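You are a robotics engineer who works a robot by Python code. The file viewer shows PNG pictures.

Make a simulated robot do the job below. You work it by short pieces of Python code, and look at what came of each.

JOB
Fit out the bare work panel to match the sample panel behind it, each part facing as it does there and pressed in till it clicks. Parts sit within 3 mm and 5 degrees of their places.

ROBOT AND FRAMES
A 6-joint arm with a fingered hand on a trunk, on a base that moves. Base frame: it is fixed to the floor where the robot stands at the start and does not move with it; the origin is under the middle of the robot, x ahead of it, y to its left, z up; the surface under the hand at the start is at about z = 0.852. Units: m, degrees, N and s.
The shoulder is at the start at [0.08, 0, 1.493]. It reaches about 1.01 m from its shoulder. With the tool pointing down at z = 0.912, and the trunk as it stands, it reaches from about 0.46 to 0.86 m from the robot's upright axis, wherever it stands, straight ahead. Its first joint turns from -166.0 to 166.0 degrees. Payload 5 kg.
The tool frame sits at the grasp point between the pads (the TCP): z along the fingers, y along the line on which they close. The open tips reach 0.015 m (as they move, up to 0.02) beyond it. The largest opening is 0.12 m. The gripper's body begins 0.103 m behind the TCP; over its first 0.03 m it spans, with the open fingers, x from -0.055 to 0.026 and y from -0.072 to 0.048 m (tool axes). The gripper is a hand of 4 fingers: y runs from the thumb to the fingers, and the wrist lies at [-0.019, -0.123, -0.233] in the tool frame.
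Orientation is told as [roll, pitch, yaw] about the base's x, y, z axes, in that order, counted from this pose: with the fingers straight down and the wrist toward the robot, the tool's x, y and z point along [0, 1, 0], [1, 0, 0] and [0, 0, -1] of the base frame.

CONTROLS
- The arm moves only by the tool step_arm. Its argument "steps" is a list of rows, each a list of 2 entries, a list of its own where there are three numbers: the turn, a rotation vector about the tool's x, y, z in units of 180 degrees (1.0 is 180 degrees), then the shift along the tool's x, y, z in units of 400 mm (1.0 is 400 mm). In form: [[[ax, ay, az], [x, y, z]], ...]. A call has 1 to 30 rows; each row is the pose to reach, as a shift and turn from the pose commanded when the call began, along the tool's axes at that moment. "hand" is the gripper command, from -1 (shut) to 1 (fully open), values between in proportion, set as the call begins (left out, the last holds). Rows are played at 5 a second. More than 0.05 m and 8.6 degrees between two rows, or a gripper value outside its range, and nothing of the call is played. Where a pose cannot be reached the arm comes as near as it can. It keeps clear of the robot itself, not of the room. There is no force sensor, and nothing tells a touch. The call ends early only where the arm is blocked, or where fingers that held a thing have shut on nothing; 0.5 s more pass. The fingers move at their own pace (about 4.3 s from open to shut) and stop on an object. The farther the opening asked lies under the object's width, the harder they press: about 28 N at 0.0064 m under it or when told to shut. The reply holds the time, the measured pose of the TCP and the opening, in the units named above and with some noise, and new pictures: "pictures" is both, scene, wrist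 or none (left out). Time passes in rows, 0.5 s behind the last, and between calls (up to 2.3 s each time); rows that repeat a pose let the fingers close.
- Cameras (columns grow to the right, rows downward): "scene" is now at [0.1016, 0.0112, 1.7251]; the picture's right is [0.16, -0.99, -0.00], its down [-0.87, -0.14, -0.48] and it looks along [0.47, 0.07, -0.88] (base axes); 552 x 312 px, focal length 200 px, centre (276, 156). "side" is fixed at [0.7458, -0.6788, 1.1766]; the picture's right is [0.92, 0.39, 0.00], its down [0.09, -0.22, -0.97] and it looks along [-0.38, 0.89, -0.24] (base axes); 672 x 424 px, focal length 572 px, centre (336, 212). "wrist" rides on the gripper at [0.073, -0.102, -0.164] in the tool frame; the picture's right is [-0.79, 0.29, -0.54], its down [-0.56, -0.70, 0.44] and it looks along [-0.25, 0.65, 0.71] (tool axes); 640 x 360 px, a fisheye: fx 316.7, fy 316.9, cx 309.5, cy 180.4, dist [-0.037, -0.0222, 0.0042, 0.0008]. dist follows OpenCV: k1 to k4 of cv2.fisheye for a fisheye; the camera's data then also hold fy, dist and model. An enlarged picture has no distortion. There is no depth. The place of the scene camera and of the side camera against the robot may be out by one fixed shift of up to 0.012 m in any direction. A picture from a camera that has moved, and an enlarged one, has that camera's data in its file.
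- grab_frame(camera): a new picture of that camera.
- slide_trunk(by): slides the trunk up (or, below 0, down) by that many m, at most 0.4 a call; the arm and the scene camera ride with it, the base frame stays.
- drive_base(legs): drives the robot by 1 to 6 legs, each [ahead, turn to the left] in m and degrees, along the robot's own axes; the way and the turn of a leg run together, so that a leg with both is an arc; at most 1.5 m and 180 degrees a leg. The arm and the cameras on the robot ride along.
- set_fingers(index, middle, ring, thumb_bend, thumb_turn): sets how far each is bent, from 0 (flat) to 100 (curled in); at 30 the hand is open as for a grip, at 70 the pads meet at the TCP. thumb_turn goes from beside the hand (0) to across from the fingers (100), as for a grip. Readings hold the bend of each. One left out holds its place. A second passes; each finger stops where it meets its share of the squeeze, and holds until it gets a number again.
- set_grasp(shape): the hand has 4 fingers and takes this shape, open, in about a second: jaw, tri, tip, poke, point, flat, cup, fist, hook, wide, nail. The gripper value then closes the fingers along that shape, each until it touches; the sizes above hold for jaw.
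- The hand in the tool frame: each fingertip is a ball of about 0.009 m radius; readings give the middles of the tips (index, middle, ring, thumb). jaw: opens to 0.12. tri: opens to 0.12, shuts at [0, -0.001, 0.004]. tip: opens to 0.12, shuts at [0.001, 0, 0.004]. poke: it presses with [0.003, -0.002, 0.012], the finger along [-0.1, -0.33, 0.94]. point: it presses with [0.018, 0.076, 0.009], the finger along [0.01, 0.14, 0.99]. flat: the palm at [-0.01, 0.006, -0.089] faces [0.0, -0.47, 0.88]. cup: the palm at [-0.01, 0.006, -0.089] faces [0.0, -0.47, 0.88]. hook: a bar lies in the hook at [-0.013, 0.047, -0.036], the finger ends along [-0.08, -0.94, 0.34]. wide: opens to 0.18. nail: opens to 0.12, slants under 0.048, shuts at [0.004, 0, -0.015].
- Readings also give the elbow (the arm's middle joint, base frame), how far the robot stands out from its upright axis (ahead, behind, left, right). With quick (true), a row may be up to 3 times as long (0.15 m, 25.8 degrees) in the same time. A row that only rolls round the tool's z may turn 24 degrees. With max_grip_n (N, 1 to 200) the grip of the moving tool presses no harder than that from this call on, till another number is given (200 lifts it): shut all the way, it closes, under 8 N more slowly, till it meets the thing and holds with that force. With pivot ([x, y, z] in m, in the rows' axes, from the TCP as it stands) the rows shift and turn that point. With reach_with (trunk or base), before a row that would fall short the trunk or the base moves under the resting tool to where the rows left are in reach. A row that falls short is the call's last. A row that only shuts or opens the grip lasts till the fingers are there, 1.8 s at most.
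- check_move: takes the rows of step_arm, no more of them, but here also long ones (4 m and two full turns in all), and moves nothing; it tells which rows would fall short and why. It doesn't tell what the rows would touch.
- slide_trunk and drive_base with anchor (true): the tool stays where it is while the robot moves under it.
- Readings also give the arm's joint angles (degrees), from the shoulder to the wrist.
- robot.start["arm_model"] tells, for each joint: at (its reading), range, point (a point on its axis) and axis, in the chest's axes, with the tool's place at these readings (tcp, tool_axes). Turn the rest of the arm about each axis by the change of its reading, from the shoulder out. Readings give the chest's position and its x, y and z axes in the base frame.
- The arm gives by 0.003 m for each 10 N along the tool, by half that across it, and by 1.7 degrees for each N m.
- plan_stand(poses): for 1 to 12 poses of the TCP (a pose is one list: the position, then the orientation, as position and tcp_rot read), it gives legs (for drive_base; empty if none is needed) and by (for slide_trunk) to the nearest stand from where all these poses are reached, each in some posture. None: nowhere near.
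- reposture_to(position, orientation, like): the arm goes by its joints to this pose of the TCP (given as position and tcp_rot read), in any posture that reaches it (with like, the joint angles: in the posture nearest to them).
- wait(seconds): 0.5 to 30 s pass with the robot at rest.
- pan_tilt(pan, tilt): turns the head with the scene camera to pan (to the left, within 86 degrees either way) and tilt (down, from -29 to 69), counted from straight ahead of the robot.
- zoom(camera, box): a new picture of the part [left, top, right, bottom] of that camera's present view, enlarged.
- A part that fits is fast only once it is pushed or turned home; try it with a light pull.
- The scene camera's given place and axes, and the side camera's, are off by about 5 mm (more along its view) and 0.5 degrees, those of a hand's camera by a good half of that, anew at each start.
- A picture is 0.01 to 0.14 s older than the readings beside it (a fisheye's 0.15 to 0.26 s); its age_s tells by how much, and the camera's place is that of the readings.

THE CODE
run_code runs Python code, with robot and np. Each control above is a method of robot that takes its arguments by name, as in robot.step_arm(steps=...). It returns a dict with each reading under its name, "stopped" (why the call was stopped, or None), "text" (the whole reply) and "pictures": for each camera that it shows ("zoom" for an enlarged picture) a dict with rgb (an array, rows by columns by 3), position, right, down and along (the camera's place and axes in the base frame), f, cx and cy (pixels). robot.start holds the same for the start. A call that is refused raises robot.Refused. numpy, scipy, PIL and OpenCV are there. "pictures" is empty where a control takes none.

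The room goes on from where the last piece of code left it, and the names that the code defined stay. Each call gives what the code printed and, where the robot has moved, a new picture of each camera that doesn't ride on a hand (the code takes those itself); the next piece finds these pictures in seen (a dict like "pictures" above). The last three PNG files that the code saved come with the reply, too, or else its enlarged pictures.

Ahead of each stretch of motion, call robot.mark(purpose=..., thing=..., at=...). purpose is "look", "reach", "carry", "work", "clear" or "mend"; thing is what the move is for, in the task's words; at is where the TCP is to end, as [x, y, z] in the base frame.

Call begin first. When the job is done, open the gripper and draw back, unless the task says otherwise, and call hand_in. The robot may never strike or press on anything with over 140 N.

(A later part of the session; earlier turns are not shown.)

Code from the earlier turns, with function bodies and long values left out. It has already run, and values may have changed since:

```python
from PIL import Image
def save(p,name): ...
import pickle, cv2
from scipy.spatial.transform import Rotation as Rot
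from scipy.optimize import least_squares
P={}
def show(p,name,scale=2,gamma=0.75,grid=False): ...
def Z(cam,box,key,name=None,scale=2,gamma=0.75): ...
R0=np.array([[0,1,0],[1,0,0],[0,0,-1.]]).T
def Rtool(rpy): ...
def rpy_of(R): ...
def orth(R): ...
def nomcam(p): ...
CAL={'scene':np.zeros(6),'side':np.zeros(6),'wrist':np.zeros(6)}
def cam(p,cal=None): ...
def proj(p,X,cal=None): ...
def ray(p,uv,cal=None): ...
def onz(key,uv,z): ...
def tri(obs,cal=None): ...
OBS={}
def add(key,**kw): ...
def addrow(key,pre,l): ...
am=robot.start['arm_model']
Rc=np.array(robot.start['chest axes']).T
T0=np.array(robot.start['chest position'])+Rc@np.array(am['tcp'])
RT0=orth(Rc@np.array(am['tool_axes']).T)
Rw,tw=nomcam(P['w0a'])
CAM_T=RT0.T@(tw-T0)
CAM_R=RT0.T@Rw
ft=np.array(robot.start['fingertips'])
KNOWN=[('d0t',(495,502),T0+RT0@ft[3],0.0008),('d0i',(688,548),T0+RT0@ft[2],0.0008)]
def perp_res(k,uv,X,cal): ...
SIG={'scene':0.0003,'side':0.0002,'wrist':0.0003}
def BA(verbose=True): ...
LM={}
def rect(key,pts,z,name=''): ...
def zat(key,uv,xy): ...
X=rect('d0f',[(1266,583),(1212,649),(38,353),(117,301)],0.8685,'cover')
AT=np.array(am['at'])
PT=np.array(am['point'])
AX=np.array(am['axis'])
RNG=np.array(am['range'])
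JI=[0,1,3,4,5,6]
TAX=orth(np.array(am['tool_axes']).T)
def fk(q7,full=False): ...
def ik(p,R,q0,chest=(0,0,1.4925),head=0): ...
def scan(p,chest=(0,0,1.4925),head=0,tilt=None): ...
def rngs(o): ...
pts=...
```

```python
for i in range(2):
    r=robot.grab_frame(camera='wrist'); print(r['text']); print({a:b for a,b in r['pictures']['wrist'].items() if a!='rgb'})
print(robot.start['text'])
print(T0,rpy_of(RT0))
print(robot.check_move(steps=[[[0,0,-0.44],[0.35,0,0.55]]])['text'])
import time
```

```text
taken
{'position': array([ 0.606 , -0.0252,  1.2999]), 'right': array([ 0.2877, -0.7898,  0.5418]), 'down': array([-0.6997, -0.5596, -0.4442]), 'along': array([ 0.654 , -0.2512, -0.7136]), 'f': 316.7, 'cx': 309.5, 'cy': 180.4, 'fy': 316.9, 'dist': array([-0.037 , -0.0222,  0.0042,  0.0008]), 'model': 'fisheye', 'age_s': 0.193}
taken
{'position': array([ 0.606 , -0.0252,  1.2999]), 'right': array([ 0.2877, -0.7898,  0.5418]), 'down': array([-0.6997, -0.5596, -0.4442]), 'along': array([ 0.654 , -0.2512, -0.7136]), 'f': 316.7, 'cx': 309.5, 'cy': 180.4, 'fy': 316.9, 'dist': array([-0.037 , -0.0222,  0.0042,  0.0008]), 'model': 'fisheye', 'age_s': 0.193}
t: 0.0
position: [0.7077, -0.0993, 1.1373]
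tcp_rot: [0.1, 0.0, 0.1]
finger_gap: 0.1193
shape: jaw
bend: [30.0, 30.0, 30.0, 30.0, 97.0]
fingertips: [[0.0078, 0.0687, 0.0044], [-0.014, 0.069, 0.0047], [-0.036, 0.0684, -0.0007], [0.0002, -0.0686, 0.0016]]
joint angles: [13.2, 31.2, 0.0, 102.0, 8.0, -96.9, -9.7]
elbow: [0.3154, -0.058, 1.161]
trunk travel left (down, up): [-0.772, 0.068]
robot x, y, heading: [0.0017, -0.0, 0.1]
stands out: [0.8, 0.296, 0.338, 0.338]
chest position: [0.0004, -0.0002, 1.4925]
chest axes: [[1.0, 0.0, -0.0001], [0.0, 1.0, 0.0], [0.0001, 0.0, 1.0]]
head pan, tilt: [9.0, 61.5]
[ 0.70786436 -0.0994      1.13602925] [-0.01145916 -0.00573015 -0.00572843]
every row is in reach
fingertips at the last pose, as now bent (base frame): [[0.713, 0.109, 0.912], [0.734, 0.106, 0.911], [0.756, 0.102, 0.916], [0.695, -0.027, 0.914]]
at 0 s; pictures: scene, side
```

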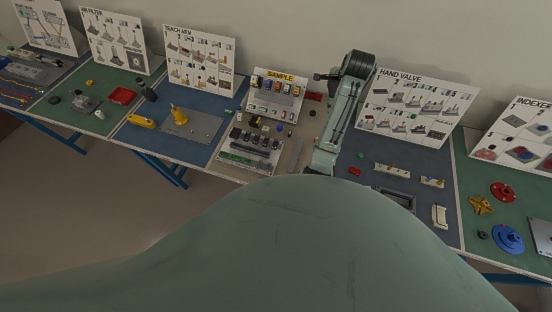

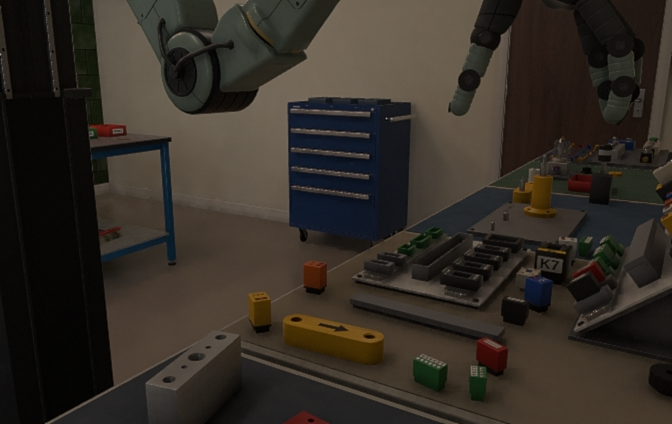

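```python
CMD={'p':T0.copy(),'R':RT0.copy()}
LOG=[]
def rep(r,tag=''):
    global LAST
    LAST=r
    LOG.append(dict(tag=tag,cmd=(CMD['p'].copy(),CMD['R'].copy()),**{k:v for k,v in r.items() if k not in('pictures',)}))
    p=np.array(r['position'])
    pf,Rf=fk(np.array(r['joint angles'])); Rc=np.array(r['chest axes']).T; pf=np.array(r['chest position'])+Rc@pf
    print(tag,'t',r['t'],'stopped',r['stopped'],'| cmd',CMD['p'].round(4),rpy_of(CMD['R']).round(1),'| meas-cmd mm',((p-CMD['p'])*1000).round(1),'fk-cmd',((pf-CMD['p'])*1000).round(1),r['tcp_rot'],'gap',r['finger_gap'])
    print('   q',r['joint angles'],'chest',r['chest position'],'bend',r['bend'],'tips',(np.array(r['fingertips'])*1000).round(1).tolist())
def rows_for(poses):
    p0,Rr=CMD['p'],CMD['R']
    return [[(Rot.from_matrix(Rr.T@R).as_rotvec()/np.pi).tolist(),(Rr.T@(np.array(p)-p0)/0.4).tolist()] for p,R in poses]
def play(poses,hand=None,tag='',check=True,**kw):
    assert len(poses)<=30,len(poses)
    rows=rows_for(poses)
    if check:
        c=robot.check_move(steps=rows)
        if not c['text'].startswith('every row is in reach'):
            print(c['text']); raise RuntimeError('not in reach')
    if hand is not None: kw['hand']=float(hand)
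    r=robot.step_arm(steps=rows,**kw)
    CMD['p'],CMD['R']=np.array(poses[-1][0],float),np.array(poses[-1][1])
    rep(r,tag)
    if r['stopped']: print(r['text'])
    return r
def hv(gap): return gap/0.06-1
robot.mark(purpose='reach',thing='black fuse',at=[0.697,0.043,0.88])
r=robot.set_grasp(shape='tri'); rep(r,'tri'); print(r['text'])
Z('side',[430,0,672,140],'d1h','a.png',2,0.6)
w=robot.grab_frame(camera='wrist')['pictures']['wrist'];show(w,'b.png');print({a:b for a,b in w.items() if a!='rgb'})
```

```text
tri t 0.9 stopped None | cmd [ 0.7079 -0.0994  1.136 ] [-0. -0. -0.] | meas-cmd mm [-0.3  0.1  1.4] fk-cmd [-0.2  0.5 -0.1] [0.1, 0.0, 0.1] gap 0.1184
   q [13.2, 31.2, 0.0, 102.0, 8.0, -96.9, -9.7] chest [0.0004, -0.0002, 1.4925] bend [31.0, 30.0, 94.0, 30.0, 97.0] tips [[10.7, 68.2, 4.1], [-12.6, 69.7, 5.0], [-32.8, -8.2, -62.9], [-0.1, -69.9, 2.1]]
t: 0.9
position: [0.7076, -0.0993, 1.1374]
tcp_rot: [0.1, 0.0, 0.1]
finger_gap: 0.1184
shape: tri
bend: [31.0, 30.0, 94.0, 30.0, 97.0]
fingertips: [[0.0107, 0.0682, 0.0041], [-0.0126, 0.0697, 0.005], [-0.0328, -0.0082, -0.0629], [-0.0001, -0.0699, 0.0021]]
joint angles: [13.2, 31.2, 0.0, 102.0, 8.0, -96.9, -9.7]
elbow: [0.3154, -0.058, 1.161]
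trunk travel left (down, up): [-0.772, 0.068]
robot x, y, heading: [0.0017, -0.0, 0.1]
stands out: [0.8, 0.296, 0.338, 0.338]
chest position: [0.0004, -0.0002, 1.4925]
chest axes: [[1.0, 0.0, 0.0], [0.0, 1.0, 0.0], [0.0, 0.0, 1.0]]
head pan, tilt: [9.0, 61.5]
{'position': array([ 0.6059, -0.0251,  1.3   ]), 'right': array([ 0.2874, -0.7898,  0.542 ]), 'down': array([-0.6997, -0.5595, -0.4443]), 'along': array([ 0.6541, -0.2515, -0.7134]), 'f': 316.7, 'cx': 309.5, 'cy': 180.4, 'fy': 316.9, 'dist': array([-0.037 , -0.0222,  0.0042,  0.0008]), 'model': 'fisheye', 'age_s': 0.192}
at 1 s; pictures: scene, side, a.png, b.png
```

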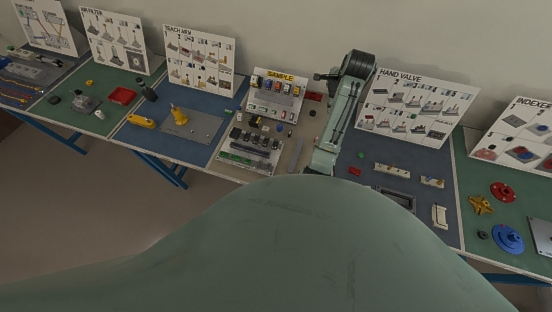

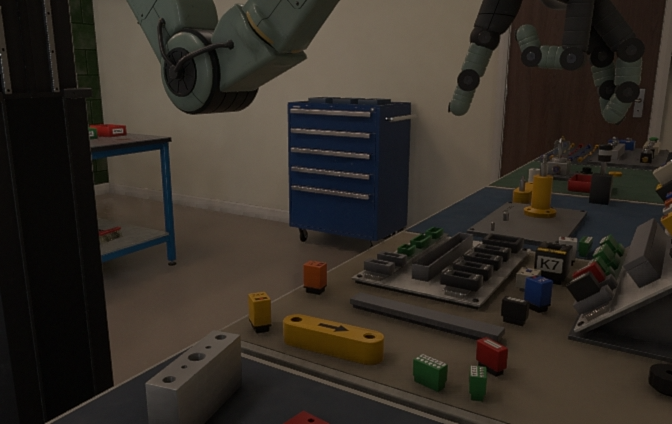

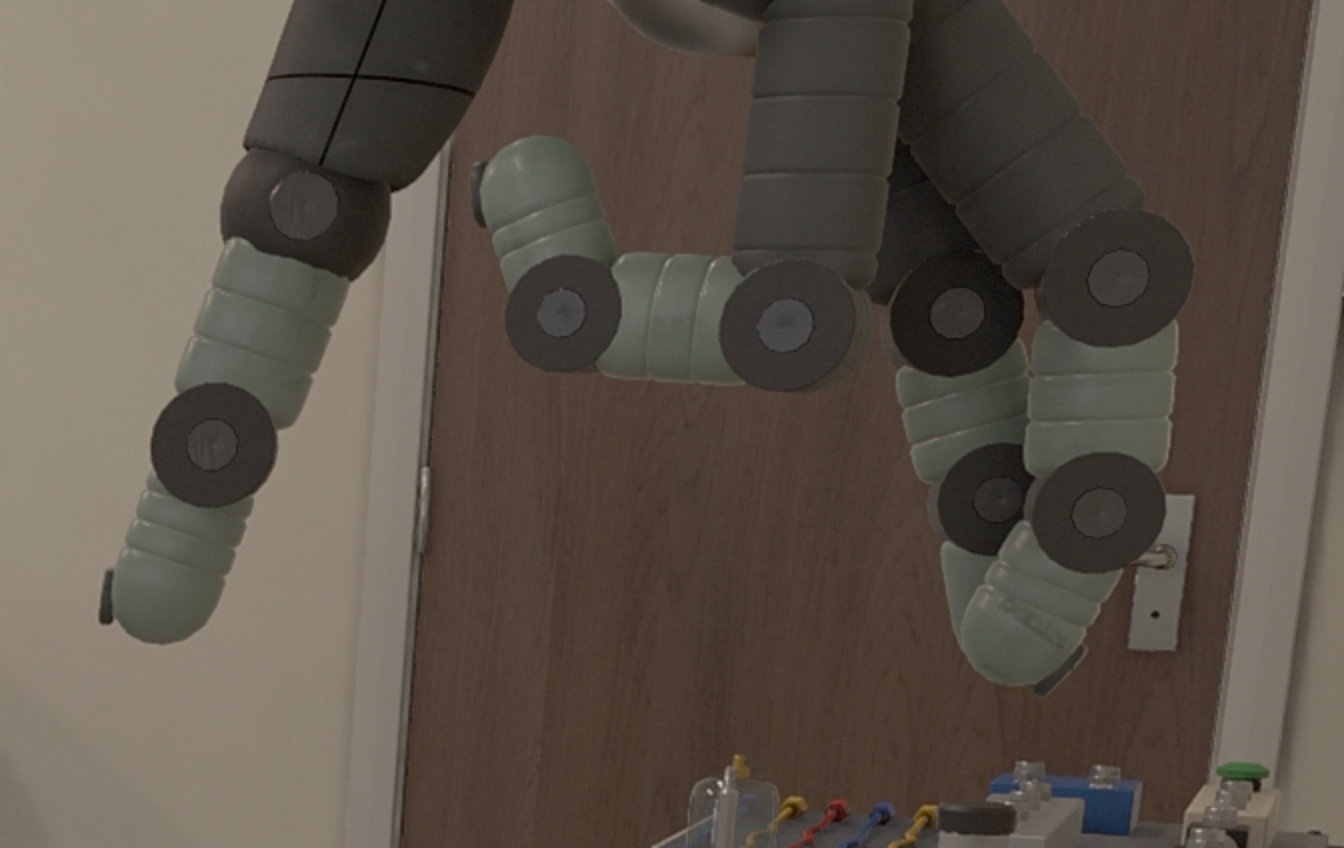

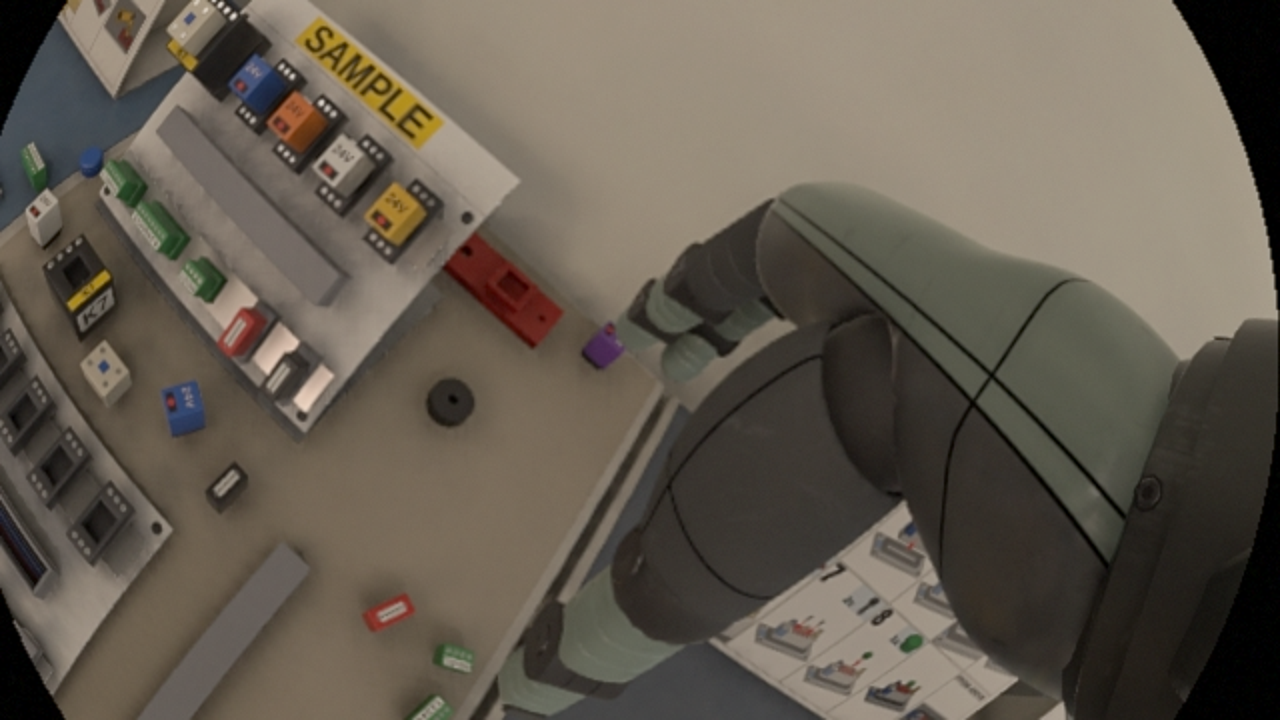

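```python
from scipy.ndimage import gaussian_filter1d
def Ryt(yaw,tilt=(0,0)):
    return Rtool([0,0,yaw])@Rot.from_rotvec(np.radians([tilt[0],tilt[1],0])).as_matrix()
def yt_of(R,near):
    def f(x): return Rot.from_matrix(Ryt(x[0],x[1:]).T@R).as_rotvec()
    y0=rpy_of(R)[2]; y0=y0+360*round((near-y0)/360)
    s=least_squares(f,[y0,0,0],xtol=1e-12,ftol=1e-12,gtol=1e-12); return s.x[0],s.x[1:]
CMD['yaw']=0.0
def ease(n,a=0.22):
    t=np.linspace(0,1,2001); v=np.minimum(1,np.minimum(t,1-t)/a+0.08); s=np.cumsum(v); s=(s-s[0])/(s[-1]-s[0])
    return np.interp(np.arange(1,n+1)/n,t,s)
def path(wps,yaw,tilt=(0,0),rot=(0,1),vmax=0.04,wmax=8.0,rnd=0.015):
    """wps: way points after the present one; rot: part of the way (by way point index) over which the hand turns"""
    y0,t0=yt_of(CMD['R'],CMD['yaw'])
    W=np.array([CMD['p']]+[np.array(w,float) for w in wps]); L=np.linalg.norm(np.diff(W,axis=0),axis=1)
    ang=np.linalg.norm(np.r_[yaw-y0,np.array(tilt)-t0])
    cum=np.r_[0,np.cumsum(L)]; i0,i1=rot
    fr=np.clip((cum-cum[i0])/max(cum[i1]-cum[i0],1e-9),0,1); fr[i1:]=1
    cost=np.maximum(np.maximum(L/vmax,np.diff(fr)*ang/wmax),1e-3); c=np.r_[0,np.cumsum(cost)]
    N=2000; u=np.linspace(0,c[-1],N)
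    Q=np.c_[[np.interp(u,c,W[:,k]) for k in range(3)]+[np.interp(u,c,fr)]].T
    sg=rnd/vmax/c[-1]*N
    if len(wps)>1:
        pad=min(N-1,int(4*sg)+1); Qe=np.r_[2*Q[0]-Q[pad:0:-1],Q,2*Q[-1]-Q[-2:-pad-2:-1]]
        Q=gaussian_filter1d(Qe,sg,axis=0,mode='nearest')[pad:pad+N]; Q[-1]=np.r_[W[-1],1]
    n=max(2,int(np.ceil(c[-1])))
    while True:
        s=ease(n,a=min(0.3,2.2/n)); 
        if np.max(np.diff(np.r_[0,s]))*c[-1]<=1.02: break
        n+=1
    out=[]
    for si in s:
        q=np.array([np.interp(si,np.linspace(0,1,N),Q[:,k]) for k in range(4)])
        out.append((q[:3],Ryt(y0+(yaw-y0)*q[3],t0+(np.array(tilt)-t0)*q[3])))
    return out
def ikpath(poses,q=None,chest=None,pr=True):
    q=np.array(LAST['joint angles']) if q is None else q; chest=chest if chest is not None else LAST['chest position']; ms=[]
    for p,R in poses:
        q,m,e=ik(p,R,q,chest); ms.append(round(m) if e<0.5 else -99)
    if pr: print(len(poses),'rows; margins',ms,'q end',q.round(0))
    return q
def go(wps,yaw,tilt=(0,0),hand=None,tag='',extra=0,dry=False,**kw):
    pk={k:kw.pop(k) for k in ('rot','vmax','wmax','rnd') if k in kw}
    ps=path(wps,yaw,tilt,**pk); ps=ps+[ps[-1]]*extra
    if dry:
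        ikpath(ps); print(robot.check_move(steps=rows_for(ps[:30]))['text']); return ps
    r=play(ps,hand,tag,**kw); CMD['yaw']=yaw; return r
robot.mark(purpose='reach',thing='black fuse',at=[0.697,0.043,0.881])
go([(0.6966,0.0434,0.97),(0.6966,0.0434,0.925)],80.4,hand=hv(0.032),tag='pre fK',vmax=0.02,wmax=6.5)
w=robot.grab_frame(camera='wrist')['pictures']['wrist'];show(w,'b.png');print({a:b for a,b in w.items() if a!='rgb'})
```

```text
pre fK t 4.8 stopped None | cmd [0.6966 0.0434 0.925 ] [ 0.   0.  80.4] | meas-cmd mm [ 0.1 -0.8  0.7] fk-cmd [ 0.4 -0.7  0.8] [-0.1, 0.1, 80.2] gap 0.0338
   q [7.5, 37.7, 0.0, 52.9, 36.8, -89.0, -87.9] chest [0.0004, -0.0001, 1.4925] bend [59.0, 59.0, 95.0, 59.0, 100.0] tips [[11.7, 25.2, 5.0], [-12.3, 25.3, 4.5], [-33.6, -7.0, -65.9], [0.4, -25.2, 2.9]]
{'position': array([ 0.6069, -0.0445,  1.0886]), 'right': array([0.8259, 0.1516, 0.5429]), 'down': array([ 0.4332, -0.787 , -0.4392]), 'along': array([ 0.3608,  0.598 , -0.7158]), 'f': 316.7, 'cx': 309.5, 'cy': 180.4, 'fy': 316.9, 'dist': array([-0.037 , -0.0222,  0.0042,  0.0008]), 'model': 'fisheye', 'age_s': 0.188}
at 5 s; pictures: scene, side, b.png
```

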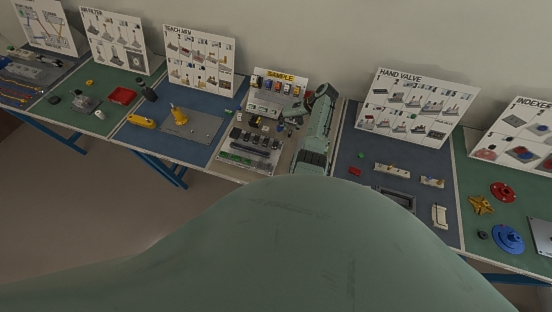

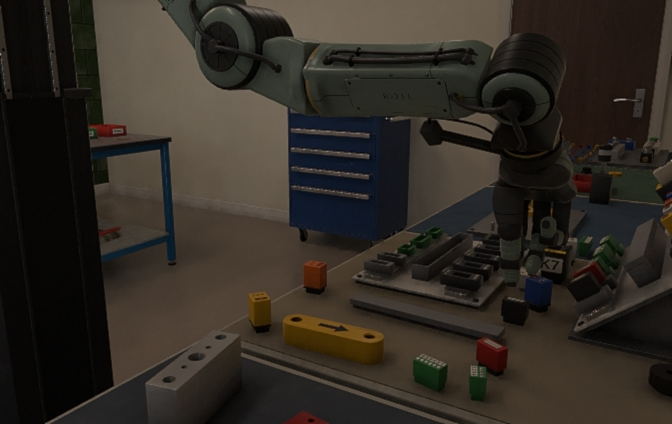

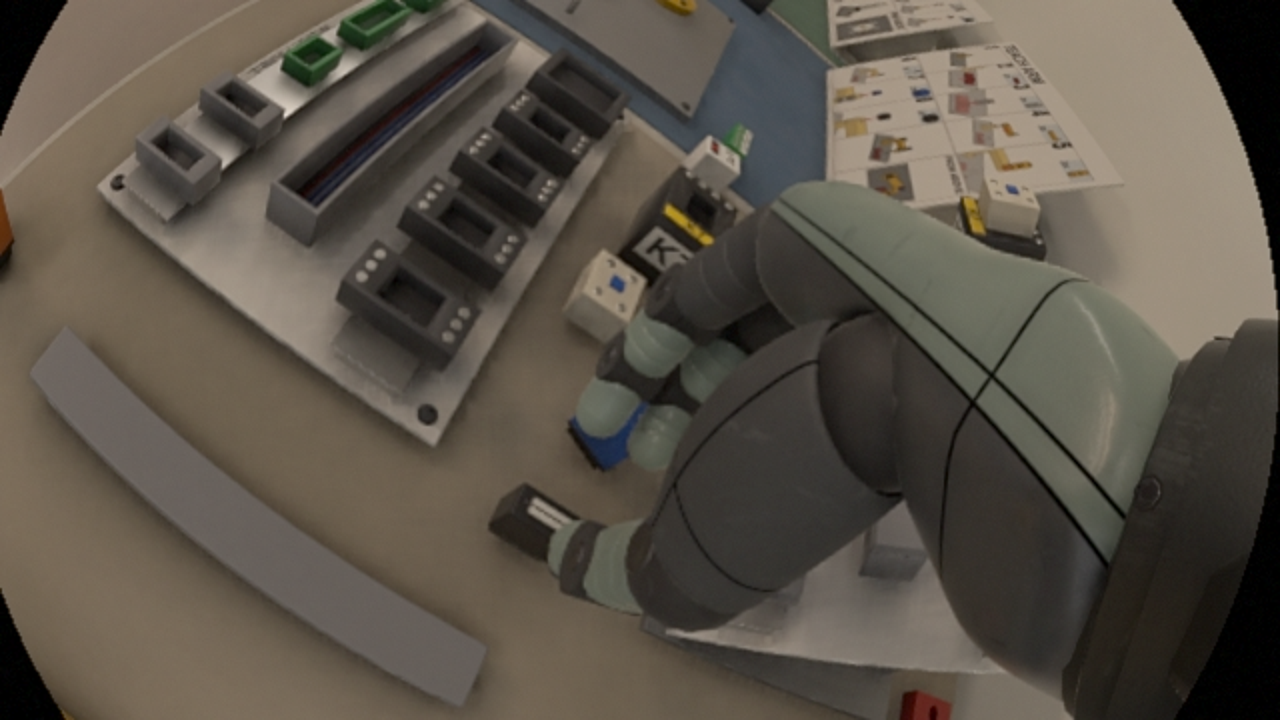

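```python
def fullproj(w,X):
    R,t=cam(w); Y=(np.atleast_2d(X)-t)@R
    if 'dist' in w:
        r=np.hypot(Y[:,0],Y[:,1]); th=np.arctan2(r,Y[:,2]); k=w['dist']; td=th*(1+k[0]*th**2+k[1]*th**4+k[2]*th**6+k[3]*th**8)
        return np.c_[w['f']*td*Y[:,0]/r+w['cx'],w['fy']*td*Y[:,1]/r+w['cy']]
    return np.c_[w['f']*Y[:,0]/Y[:,2]+w['cx'],w['f']*Y[:,1]/Y[:,2]+w['cy']]
def ZA(camn,X,half,key,name=None,gamma=0.6):
    w=robot.grab_frame(camera=camn)['pictures'][camn]; w['cam']=camn
    uv=fullproj(w,X)[0]; h=half/np.linalg.norm(np.array(X)-w['position'])*w['f']; H,W=w['rgb'].shape[:2]
    hy=h if camn=='wrist' else h*H/W
    box=[max(0,uv[0]-h),max(0,uv[1]-hy),min(W,uv[0]+h),min(H,uv[1]+hy)]
    return Z(camn,[round(b) for b in box],key,name,2,gamma)
def overlay(key,name,pts=(),segs=(),gamma=0.6,circ=()):
    p=P[key]; a=(np.array(p['rgb'])/255.)**gamma*255
    im=cv2.resize(a.astype(np.uint8),None,fx=2,fy=2,interpolation=cv2.INTER_CUBIC)
    f=lambda uv:(int(round((uv[0]-0.5)*16)),int(round((uv[1]-0.5)*16)))
    for X in pts:
        uv=proj(p,X)[0]
        if np.abs(uv).max()<5000: cv2.circle(im,f(uv),32,(255,0,255),-1,cv2.LINE_AA,4)
    for s in segs:
        a_,b_=proj(p,np.array(s[:2])); col=s[2] if len(s)>2 else (0,255,255)
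        if max(np.abs(a_).max(),np.abs(b_).max())<20000: cv2.line(im,f(a_),f(b_),col,1,cv2.LINE_AA,4)
    for X,r in circ:
        R,t=cam(p); d=X-t; D=np.linalg.norm(d); d/=D; e1=np.cross(d,[0.3,0.2,1]);e1/=np.linalg.norm(e1);e2=np.cross(d,e1)
        an=np.linspace(0,2*np.pi,40); uv=proj(p,X+r*(np.outer(np.cos(an),e1)+np.outer(np.sin(an),e2)))
        for i in range(0,39): cv2.line(im,f(uv[i]),f(uv[i+1]),(255,255,0),1,cv2.LINE_AA,4)
    Image.fromarray(im).save(name)
def tool_from_cam():
    w=robot.grab_frame(camera='wrist')['pictures']['wrist']; R,t=nomcam(w); Rt=R@CAM_R.T
    return t-Rt@CAM_T,Rt
def tips_world(src='meas'):
    if src=='cam': p,R=tool_from_cam()
    elif src=='cmd': p,R=CMD['p'],CMD['R']
    else: p,R=np.array(LAST['position']),Rtool(LAST['tcp_rot'])
    return p+np.array(LAST['fingertips'])@R.T
Rm=Rtool(LAST['tcp_rot']); print('cam in measured tool',Rm.T@(w['position']-np.array(LAST['position'])), 'start', Rtool(robot.start['tcp_rot']).T@(tw-np.array(robot.start['position'])))
print('cam in cmd tool',CMD['R'].T@(w['position']-CMD['p']))
p_,R_=tool_from_cam();print(p_,rpy_of(R_))
ZA('wrist',(0.63,0.14,0.886),0.075,'w1a');ZA('wrist',(0.495,0.15,0.884),0.05,'w1b');ZA('wrist',CMD['p'],0.04,'w1c')
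ZA('side',CMD['p']+[0,0,-0.01],0.07,'d1a');ZA('scene',CMD['p'],0.11,'s1a')
overlay('w1a','a.png',pts=LM.values());overlay('w1b','b.png',pts=LM.values());overlay('w1c','c.png',circ=[(X,0.009) for X in tips_world('cam')])
```

```text
cam in measured tool [ 0.07338026 -0.101398   -0.1628516 ] start [ 0.07456106 -0.10157052 -0.16247011]
cam in cmd tool [ 0.07378487 -0.10162821 -0.1636    ]
[0.69776996 0.04239737 0.92450519] [-0.1958015   0.25597888 80.17930305]
at 5 s; pictures: a.png, b.png, c.png
```

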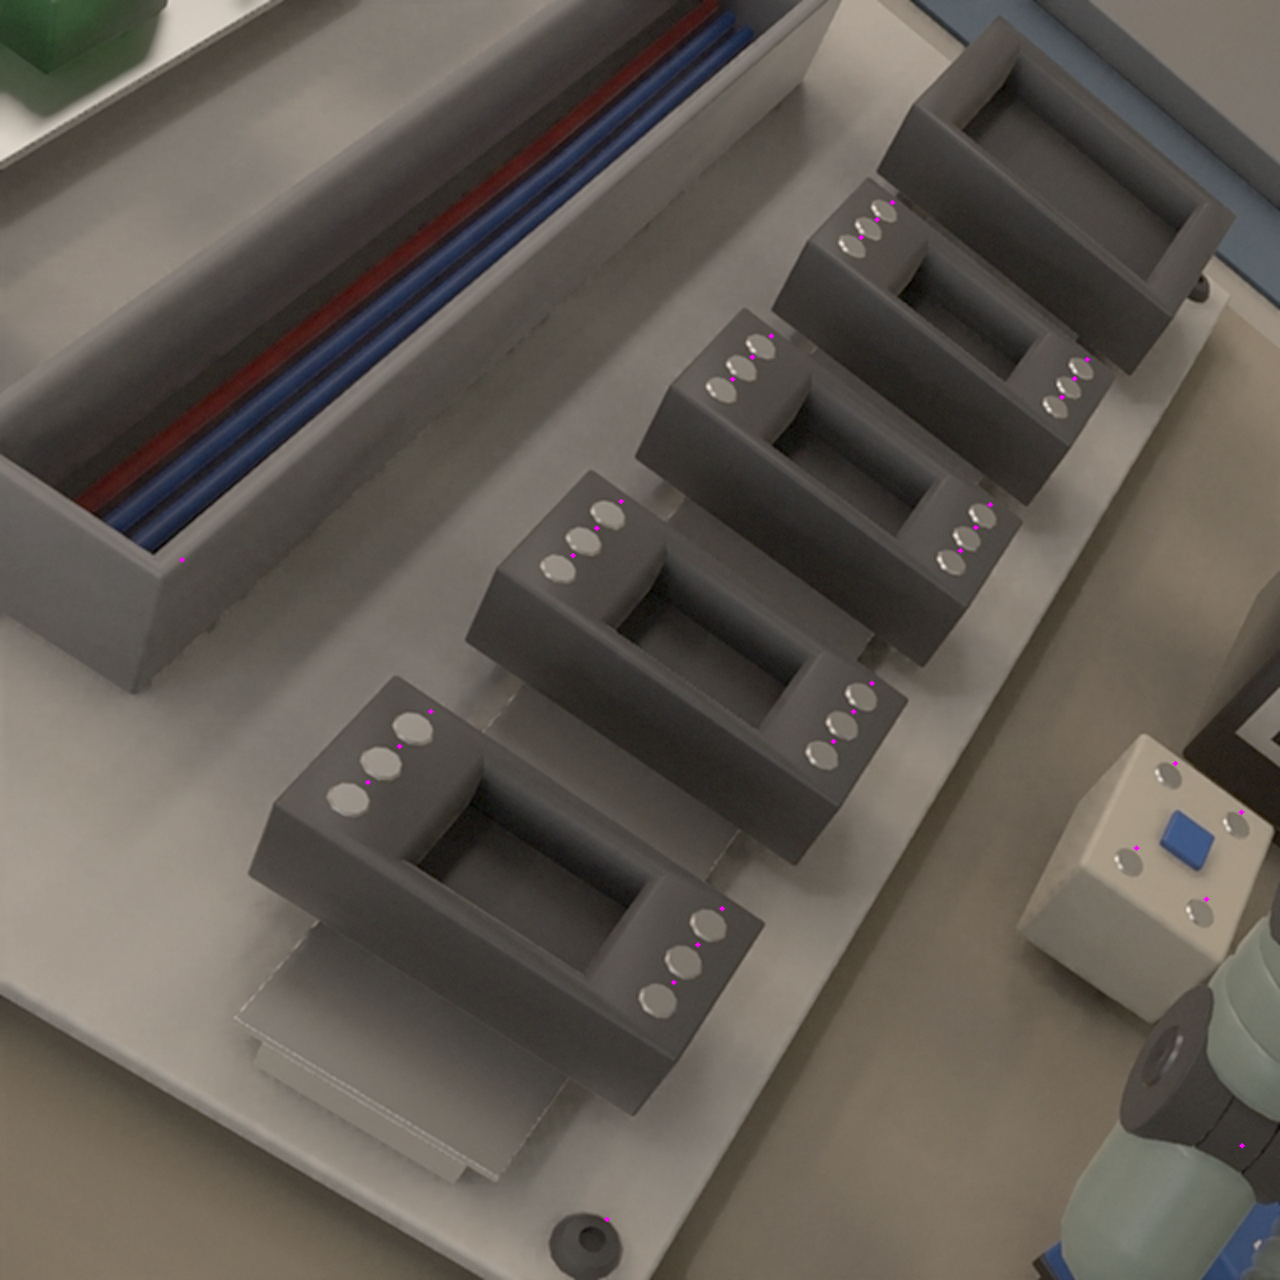

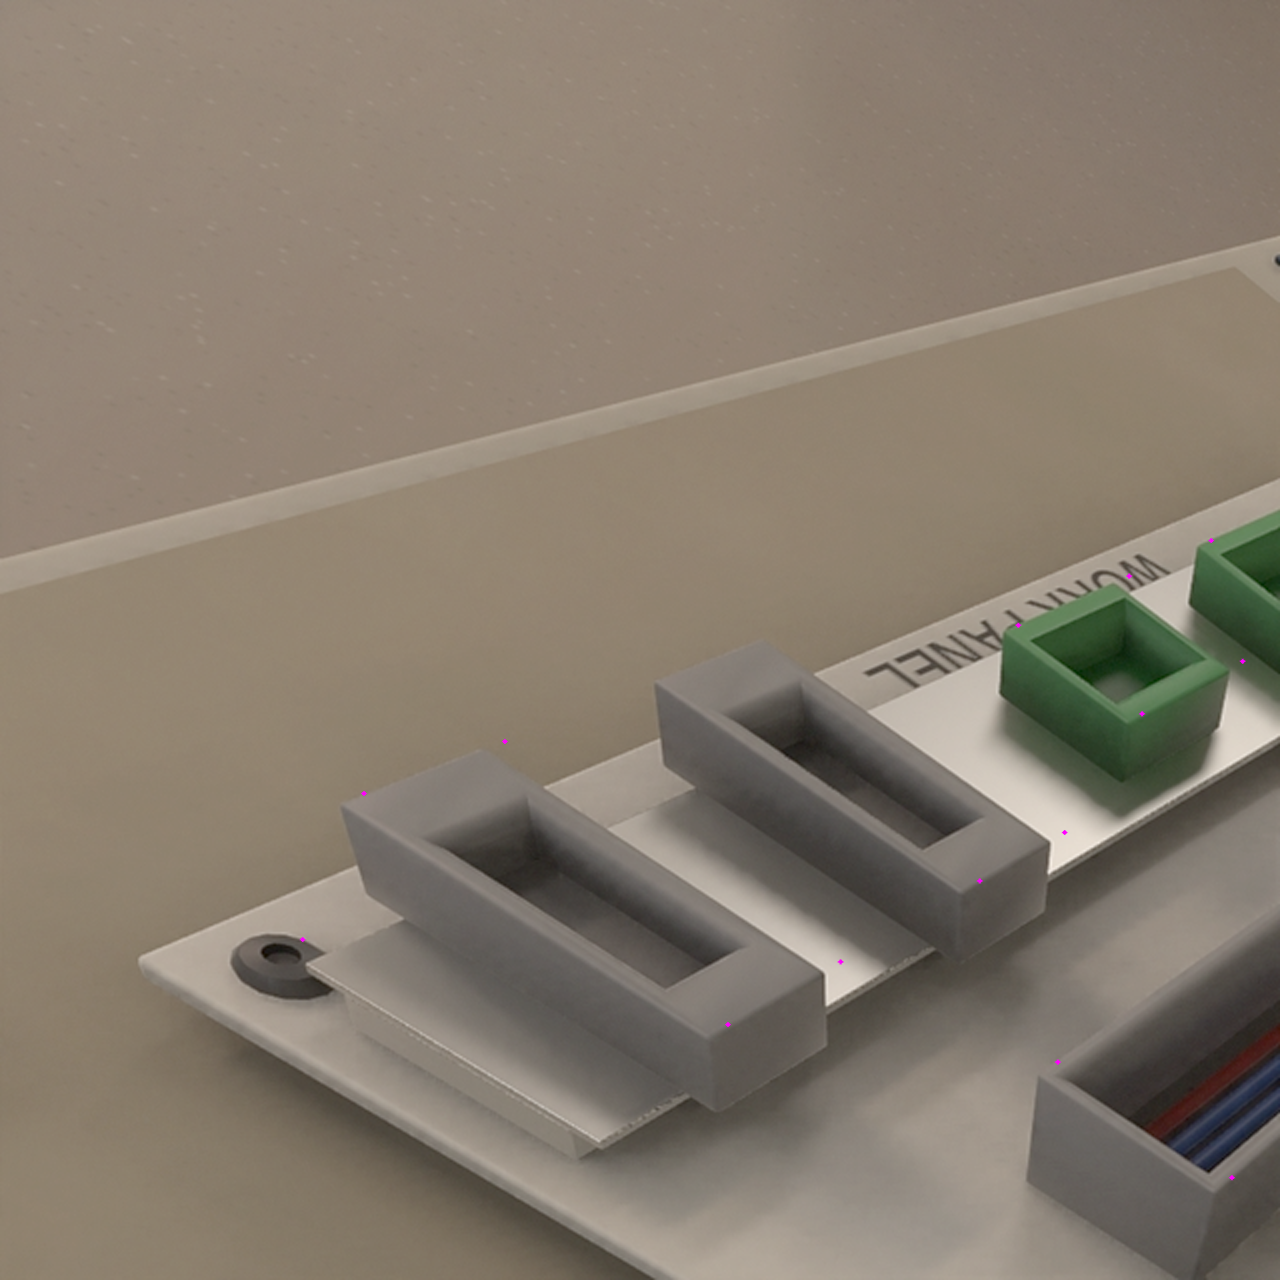

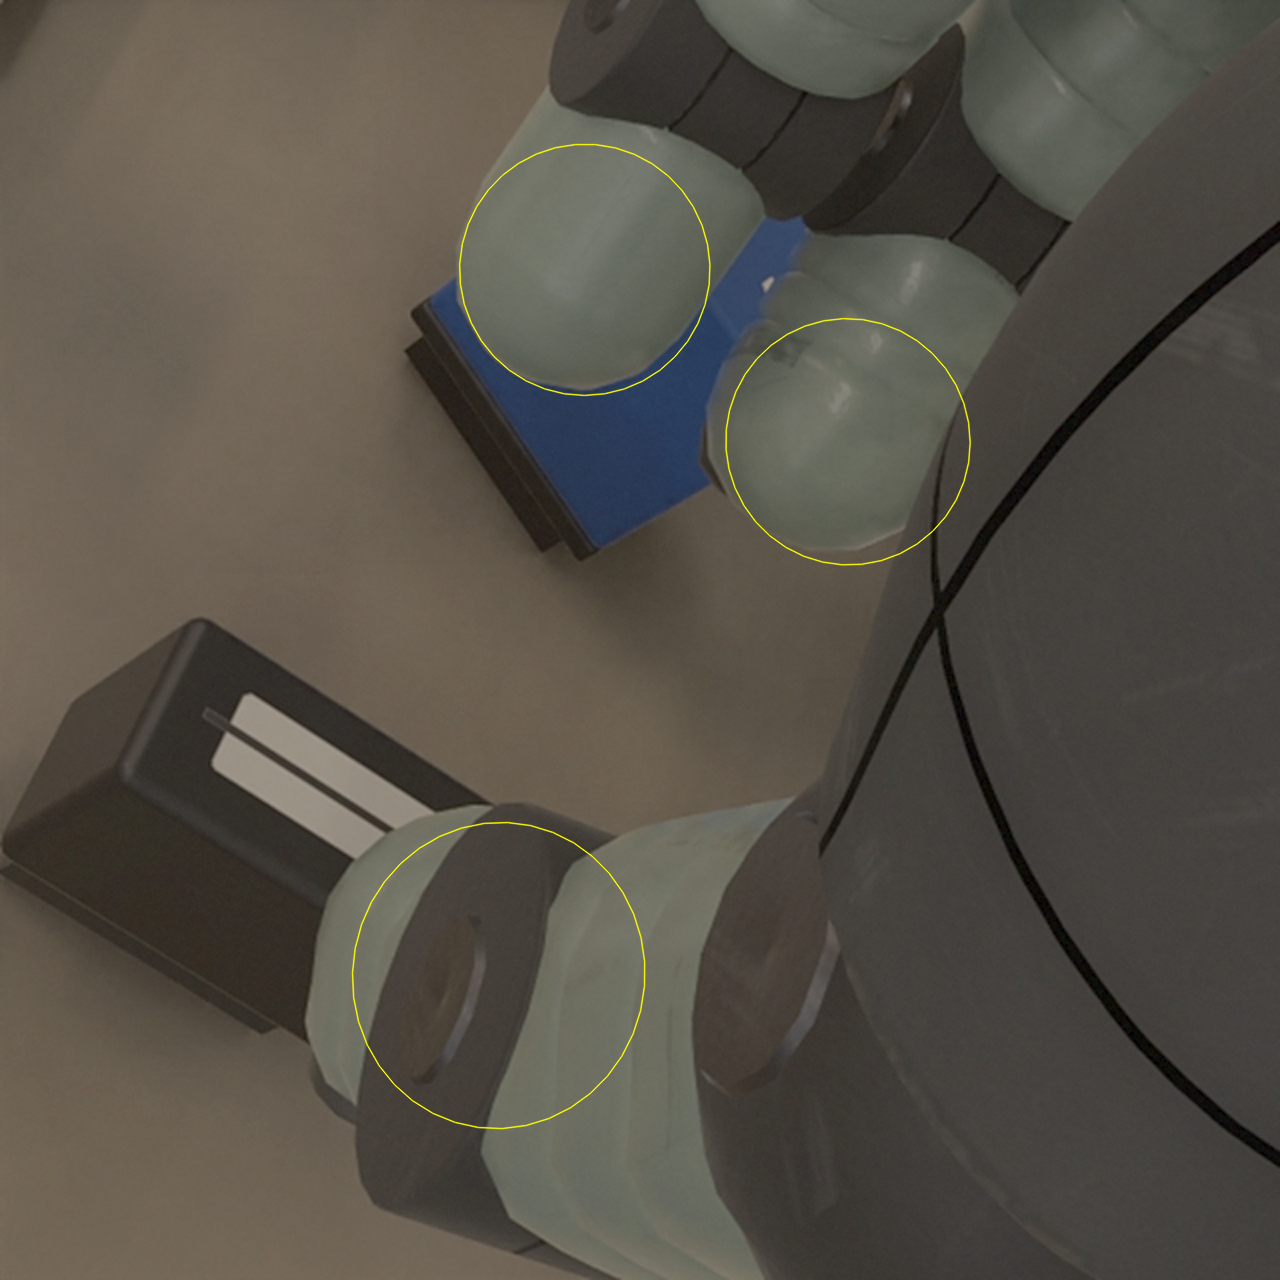

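```python
overlay('d1a','a.png',circ=[(X,0.009) for X in tips_world('cam')]);overlay('s1a','b.png',circ=[(X,0.009) for X in tips_world('cam')],pts=LM.values())
import os; os.remove('c.png')
```

```text
at 5 s; pictures: a.png, b.png
```

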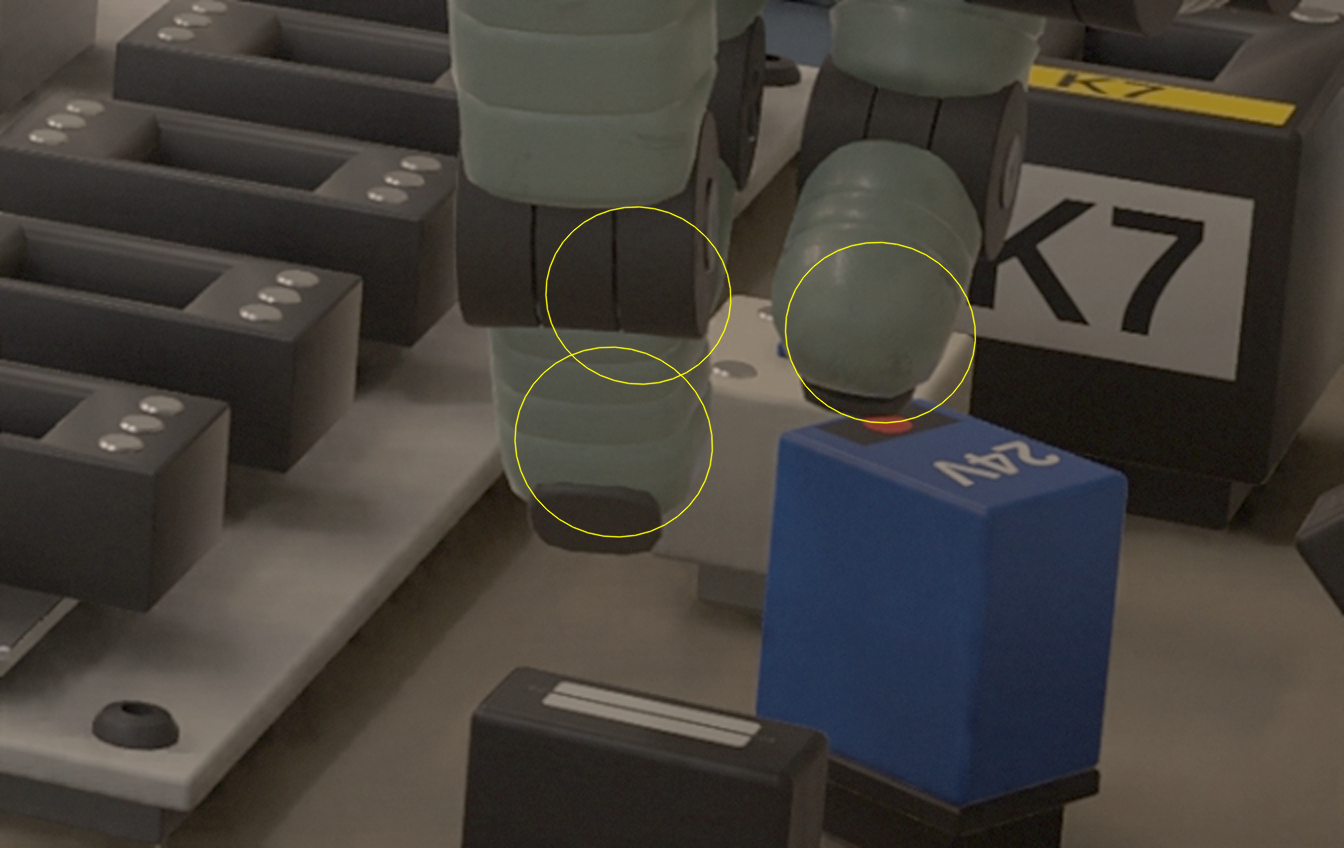

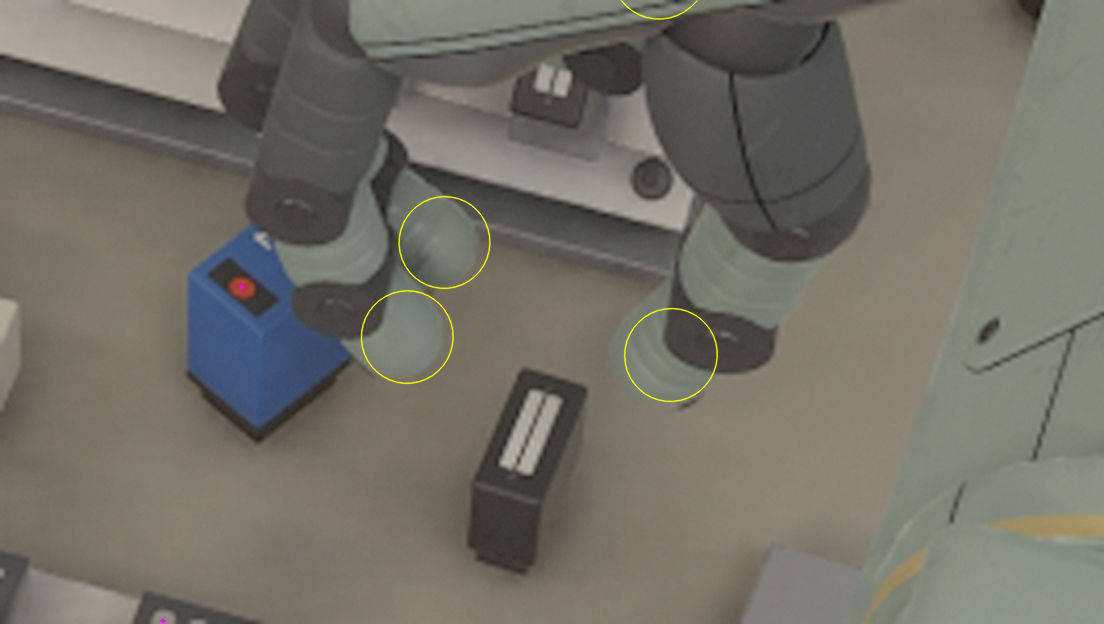

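```python
addrow('w1a','R1f',[(883,210),(868,228),(852,247)]);addrow('w1a','R1b',[(1081,368),(1068,387),(1055,407)])
addrow('w1a','R2f',[(760,346),(741,367),(721,389)]);addrow('w1a','R2b',[(982,516),(967,539),(951,562)])
addrow('w1a','R3f',[(607,515),(583,541),(558,569)]);addrow('w1a','R3b',[(861,697),(842,726),(822,755)])
addrow('w1a','R4f',[(413,728),(381,763),(348,799)]);addrow('w1a','R4b',[(708,926),(683,962),(658,1000)])
add('w1a',sBR=(592,1239),A3=(1168,774),A1=(1236,824),A4=(1128,861),A2=(1199,912))
addrow('w1b','F2_',[(825,972),(710,1037),(341,806),(483,750)]);addrow('w1b','F1_',[(1051,842),(962,893),(654,682),(763,640)])
addrow('d0d','F1_',[None,None,(386,405),(452,369)])
addrow('w1b','H4_',[(1229,668),(1126,721),(1002,633),(1115,583)]);add('w1b',sFR=(281,956),D3=(1040,1074),D2=(1214,1190))
SHOT={0:dict(p=(T0+np.array(robot.start['position']))/2,R=RT0),1:dict(p=(CMD['p']+np.array(LAST['position']))/2,R=Rtool([-0.1,0.1,80.25]))}
for k in P:
    if P[k]['cam']=='wrist': P[k]['shot']=int(k[1])
f1=np.array(LAST['fingertips'])
TIPOBS=[(0,'d0t',(495,502),ft[3]),(0,'d0i',(688,548),ft[2]),(1,'w1c',(578,268),f1[0]),(1,'w1c',(828,430),f1[1]),(1,'w1c',(472,972),f1[3]),
 (1,'s1a',(399,338),f1[0]),(1,'s1a',(435,242),f1[1]),(1,'s1a',(660,353),f1[3]),(1,'d1a',(862,312),f1[1]),(1,'d1a',(600,435),f1[3])]
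LEVEL=[[n for n in OBS if n[0]=='R'],[n for n in OBS if n[0]=='H'],[n for n in OBS if n[:3] in('P6_','P4_')],['sBR','sFR'],['ledB','ledW']]
def BA2(verbose=False):
    names=[n for n in OBS if len(OBS[n])>1]; shots=sorted(SHOT)
    keys=set(k for n in names for k,_ in OBS[n])|set(t[1] for t in TIPOBS)
    def setx(x):
        CAL.update({'scene':x[0:6],'side':x[6:12],'wrist':x[12:18]})
        for k in keys:
            if P[k]['cam']=='wrist': i=shots.index(P[k]['shot']); P[k]['adj']=x[18+6*i:24+6*i]
    def f(x):
        setx(x); r=[]; C={k:cam(P[k]) for k in keys}
        for n in names:
            A=np.zeros((3,3));b=np.zeros(3);L=[]
            for k,uv in OBS[n]:
                p=P[k];R,t=C[k];d=R@np.array([(uv[0]/2-p['cx'])/p['f'],(uv[1]/2-p['cy'])/p['f'],1]);d/=np.linalg.norm(d)
                w=1/0.00018/(2 if n[0] in 'HFD' and n[:2]!='FR' else 1);M=(np.eye(3)-np.outer(d,d));A+=M*w*w;b+=M@t*w*w;L.append((M*w,t))
            X=np.linalg.solve(A,b);LM[n]=X
            for M,t in L: r.append(M@(X-t))
        for g in LEVEL:
            z=np.array([LM[n][2] for n in g]); r.append((z-z.mean())/0.00015)
        for s,k,uv,tp in TIPOBS:
            X=SHOT[s]['p']+SHOT[s]['R']@tp
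            if P[k]['cam']=='wrist':
                q={a:b for a,b in P[k].items() if a!='adj'}; t,d=ray(q,uv)
            else: t,d=ray(P[k],uv)
            v=X-t; r.append((v-d*(v@d))/0.0007)
        r.append(x[0:3]/0.009);r.append(x[6:9]/0.009);r.append(x[12:15]/0.005)
        r.append(x[3:6]/0.009);r.append(x[9:12]/0.009);r.append(x[15:18]/0.003)
        for i in range(len(shots)): r.append(x[18+6*i:21+6*i]/0.0015);r.append(x[21+6*i:24+6*i]/0.0004)
        return np.concatenate(r)
    x0=np.r_[CAL['scene'],CAL['side'],CAL['wrist'],np.zeros(6*len(shots))]
    s=least_squares(f,x0,x_scale=0.003,loss='soft_l1',f_scale=2); f(s.x)
    sd=np.sqrt(np.diag(np.linalg.inv(s.jac.T@s.jac)))
    for i,c in enumerate(['scene','side','wrist']+shots):
        print(c,'rot deg',np.degrees(s.x[6*i:6*i+3]).round(2),'mm',(s.x[6*i+3:6*i+6]*1000).round(1),'sd',np.degrees(sd[6*i:6*i+3]).round(2),(sd[6*i+3:6*i+6]*1000).round(1))
    for n in names:
        e=[round(float(np.linalg.norm(perp_res(k,uv,LM[n],CAL))*1000),2) for k,uv in OBS[n]]
        if verbose or max(e)>0.6: print(n,LM[n].round(4),e)
    for s_,k,uv,tp in TIPOBS: print(k,(perp_res(k,uv,SHOT[s_]['p']+SHOT[s_]['R']@tp,CAL)*1000).round(2))
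BA2(True)
```

```text
scene rot deg [ 0.41 -0.14 -0.56] mm [-5.7  6.8  9.4] sd [0.11 0.14 0.14] [2.6 1.9 2.2]
side rot deg [ 0.24  0.3  -0.2 ] mm [0.2 8.6 2.2] sd [0.04 0.15 0.06] [1.8 0.6 1.5]
wrist rot deg [-0.04 -0.18 -0.15] mm [ 1.7  1.8 -0.1] sd [0.12 0.09 0.13] [0.4 0.5 0.6]
0 rot deg [-0.07  0.02 -0.03] mm [ 0.2  0.4 -0.2] sd [0.07 0.07 0.07] [0.4 0.4 0.4]
1 rot deg [0.06 0.02 0.  ] mm [ 0.2 -0.3  0.2] sd [0.07 0.07 0.07] [0.3 0.4 0.4]
R1b1 [0.6616 0.2567 0.8866] [0.16, 0.03, 0.06, 0.08]
R1b2 [0.6605 0.2496 0.8866] [0.2, 0.15, 0.09, 0.09]
R1b3 [0.6594 0.2426 0.8867] [0.09, 0.04, 0.12, 0.11]
R1f1 [0.6199 0.2632 0.8865] [0.04, 0.11, 0.1]
R1f2 [0.6189 0.2561 0.8866] [0.08, 0.05, 0.08, 0.02]
R1f3 [0.6179 0.2491 0.8866] [0.06, 0.03, 0.08, 0.09]
R2b1 [0.6538 0.2073 0.8863] [0.05, 0.03, 0.18, 0.11]
R2b2 [0.6528 0.2002 0.8865] [0.06, 0.08, 0.09, 0.08]
R2b3 [0.6517 0.1932 0.8867] [0.08, 0.06, 0.14, 0.02]
R2f1 [0.6122 0.2135 0.8866] [0.04, 0.08, 0.07, 0.05]
R2f2 [0.6112 0.2065 0.8866] [0.03, 0.09, 0.09, 0.05]
R2f3 [0.6101 0.1994 0.8867] [0.17, 0.02, 0.17, 0.09]
R3b1 [0.6462 0.1576 0.8864] [0.04, 0.12, 0.13, 0.07]
R3b2 [0.6451 0.1505 0.8866] [0.17, 0.13, 0.12, 0.08]
R3b3 [0.644  0.1435 0.8866] [0.11, 0.06, 0.02, 0.07]
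R3f1 [0.6045 0.1639 0.8866] [0.05, 0.13, 0.19, 0.11]
R3f2 [0.6034 0.157  0.8865] [0.06, 0.02, 0.08, 0.03]
R3f3 [0.6024 0.15   0.8866] [0.03, 0.03, 0.05, 0.04]
R4b1 [0.6384 0.1079 0.8865] [0.06, 0.09, 0.06, 0.08]
R4b2 [0.6373 0.1009 0.8866] [0.12, 0.09, 0.14, 0.01]
R4b3 [0.6363 0.094  0.8867] [0.07, 0.06, 0.02, 0.03]
R4f1 [0.5968 0.1145 0.8866] [0.09, 0.06, 0.08, 0.05]
R4f2 [0.5957 0.1075 0.8865] [0.1, 0.08, 0.11, 0.05]
R4f3 [0.5947 0.1005 0.8866] [0.04, 0.09, 0.22, 0.1]
sBR [0.643  0.0717 0.8653] [0.02, 0.06, 0.11, 0.03]
sFR [0.463  0.0994 0.8652] [0.06, 0.1, 0.11]
K1 [0.7231 0.2577 0.9046] [0.19, 0.26, 0.13]
K2 [0.7329 0.256  0.9047] [0.16, 0.03, 0.14]
K3 [0.7428 0.2544 0.9047] [0.06, 0.03, 0.05]
K4 [0.7527 0.2528 0.9047] [0.12, 0.16, 0.15]
A1 [0.7121 0.1799 0.8816] [0.11, 0.07, 0.1, 0.1]
A2 [0.7088 0.1579 0.8817] [0.03, 0.02, 0.06, 0.06]
A3 [0.6982 0.1818 0.8817] [0.09, 0.12, 0.12, 0.15]
A4 [0.695  0.1601 0.8816] [0.11, 0.08, 0.05, 0.08]
ledB [0.7144 0.1045 0.8968] [0.08, 0.05, 0.1]
ledW [0.7451 0.3194 0.8968] [0.06, 0.07, 0.05]
FR1 [ 0.6768 -0.0886  0.8848] [0.07, 0.07]
FR2 [ 0.6963 -0.1025  0.8848] [0.05, 0.05]
P6_1 [ 0.6426 -0.1575  0.8795] [0.01, 0.01]
P6_2 [ 0.6379 -0.1558  0.8796] [0.02, 0.02]
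P6_3 [ 0.6331 -0.1538  0.8795] [0.06, 0.06]
P6_4 [ 0.6284 -0.152   0.8796] [0.01, 0.01]
P6_5 [ 0.6236 -0.1501  0.8796] [0.06, 0.06]
P6_6 [ 0.6189 -0.1482  0.8796] [0.05, 0.05]
P4_1 [ 0.6828 -0.1428  0.8795] [0.06, 0.06]
P4_2 [ 0.6837 -0.1478  0.8795] [0.03, 0.03]
P4_3 [ 0.6846 -0.1528  0.8795] [0.0, 0.0]
P4_4 [ 0.6855 -0.1579  0.8795] [0.05, 0.05]
H6_1 [0.5364 0.3551 0.8822] [0.15, 0.15]
H6_2 [0.5309 0.3171 0.8827] [0.17, 0.17]
H6_3 [0.5101 0.3197 0.8826] [0.26, 0.26]
H6_4 [0.5159 0.3574 0.8824] [0.2, 0.2]
H8_1 [0.5278 0.2969 0.8823] [0.21, 0.21]
H8_2 [0.5209 0.2501 0.8825] [0.18, 0.18]
H8_3 [0.4999 0.2525 0.8827] [0.54, 0.54]
H8_4 [0.5069 0.3001 0.8823] [0.34, 0.34]
H4_1 [0.5168 0.228  0.8821] [0.18, 0.28, 0.13]
H4_2 [0.5126 0.2007 0.8824] [0.12, 0.14, 0.2]
H4_3 [0.492  0.203  0.8826] [0.41, 0.33, 0.13]
H4_4 [0.4961 0.2306 0.8823] [0.27, 0.24, 0.1]
F1_1 [0.5185 0.1649 0.8843] [0.46, 0.25, 0.22]
F1_2 [0.5155 0.1472 0.8839] [0.35, 0.29, 0.09]
F2_1 [0.5117 0.1214 0.8842] [0.51, 0.19, 0.36]
F2_2 [0.5087 0.1033 0.8843] [0.21, 0.39, 0.25]
F2_3 [0.4659 0.1099 0.8841] [0.09, 0.15, 0.11]
F2_4 [0.4688 0.128  0.884 ] [0.52, 0.45, 0.27]
D1 [0.5967 0.3208 0.8862] [0.33, 0.33]
D4 [0.571  0.3249 0.8859] [0.15, 0.15]
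D2 [0.5651 0.1176 0.8864] [0.03, 0.18, 0.15]
D3 [0.5389 0.1222 0.8857] [0.33, 0.34, 0.08]
F1_3 [0.4723 0.1539 0.8837] [0.08, 0.08]
F1_4 [0.4756 0.1718 0.884 ] [0.24, 0.24]
d0t [0.31 0.1  0.68]
d0i [-0.62  0.07  0.55]
w1c [-1.11 -0.36 -0.78]
w1c [ 0.12 -0.89 -0.52]
w1c [-0.22 -0.54 -0.32]
s1a [-0.13  0.29 -0.07]
s1a [-0.38  0.03 -0.29]
s1a [-0.57 -0.3  -0.43]
d1a [ 0.64 -0.18 -0.63]
d1a [0.   0.26 0.75]
at 5 s; pictures: none, as the robot has not moved
```

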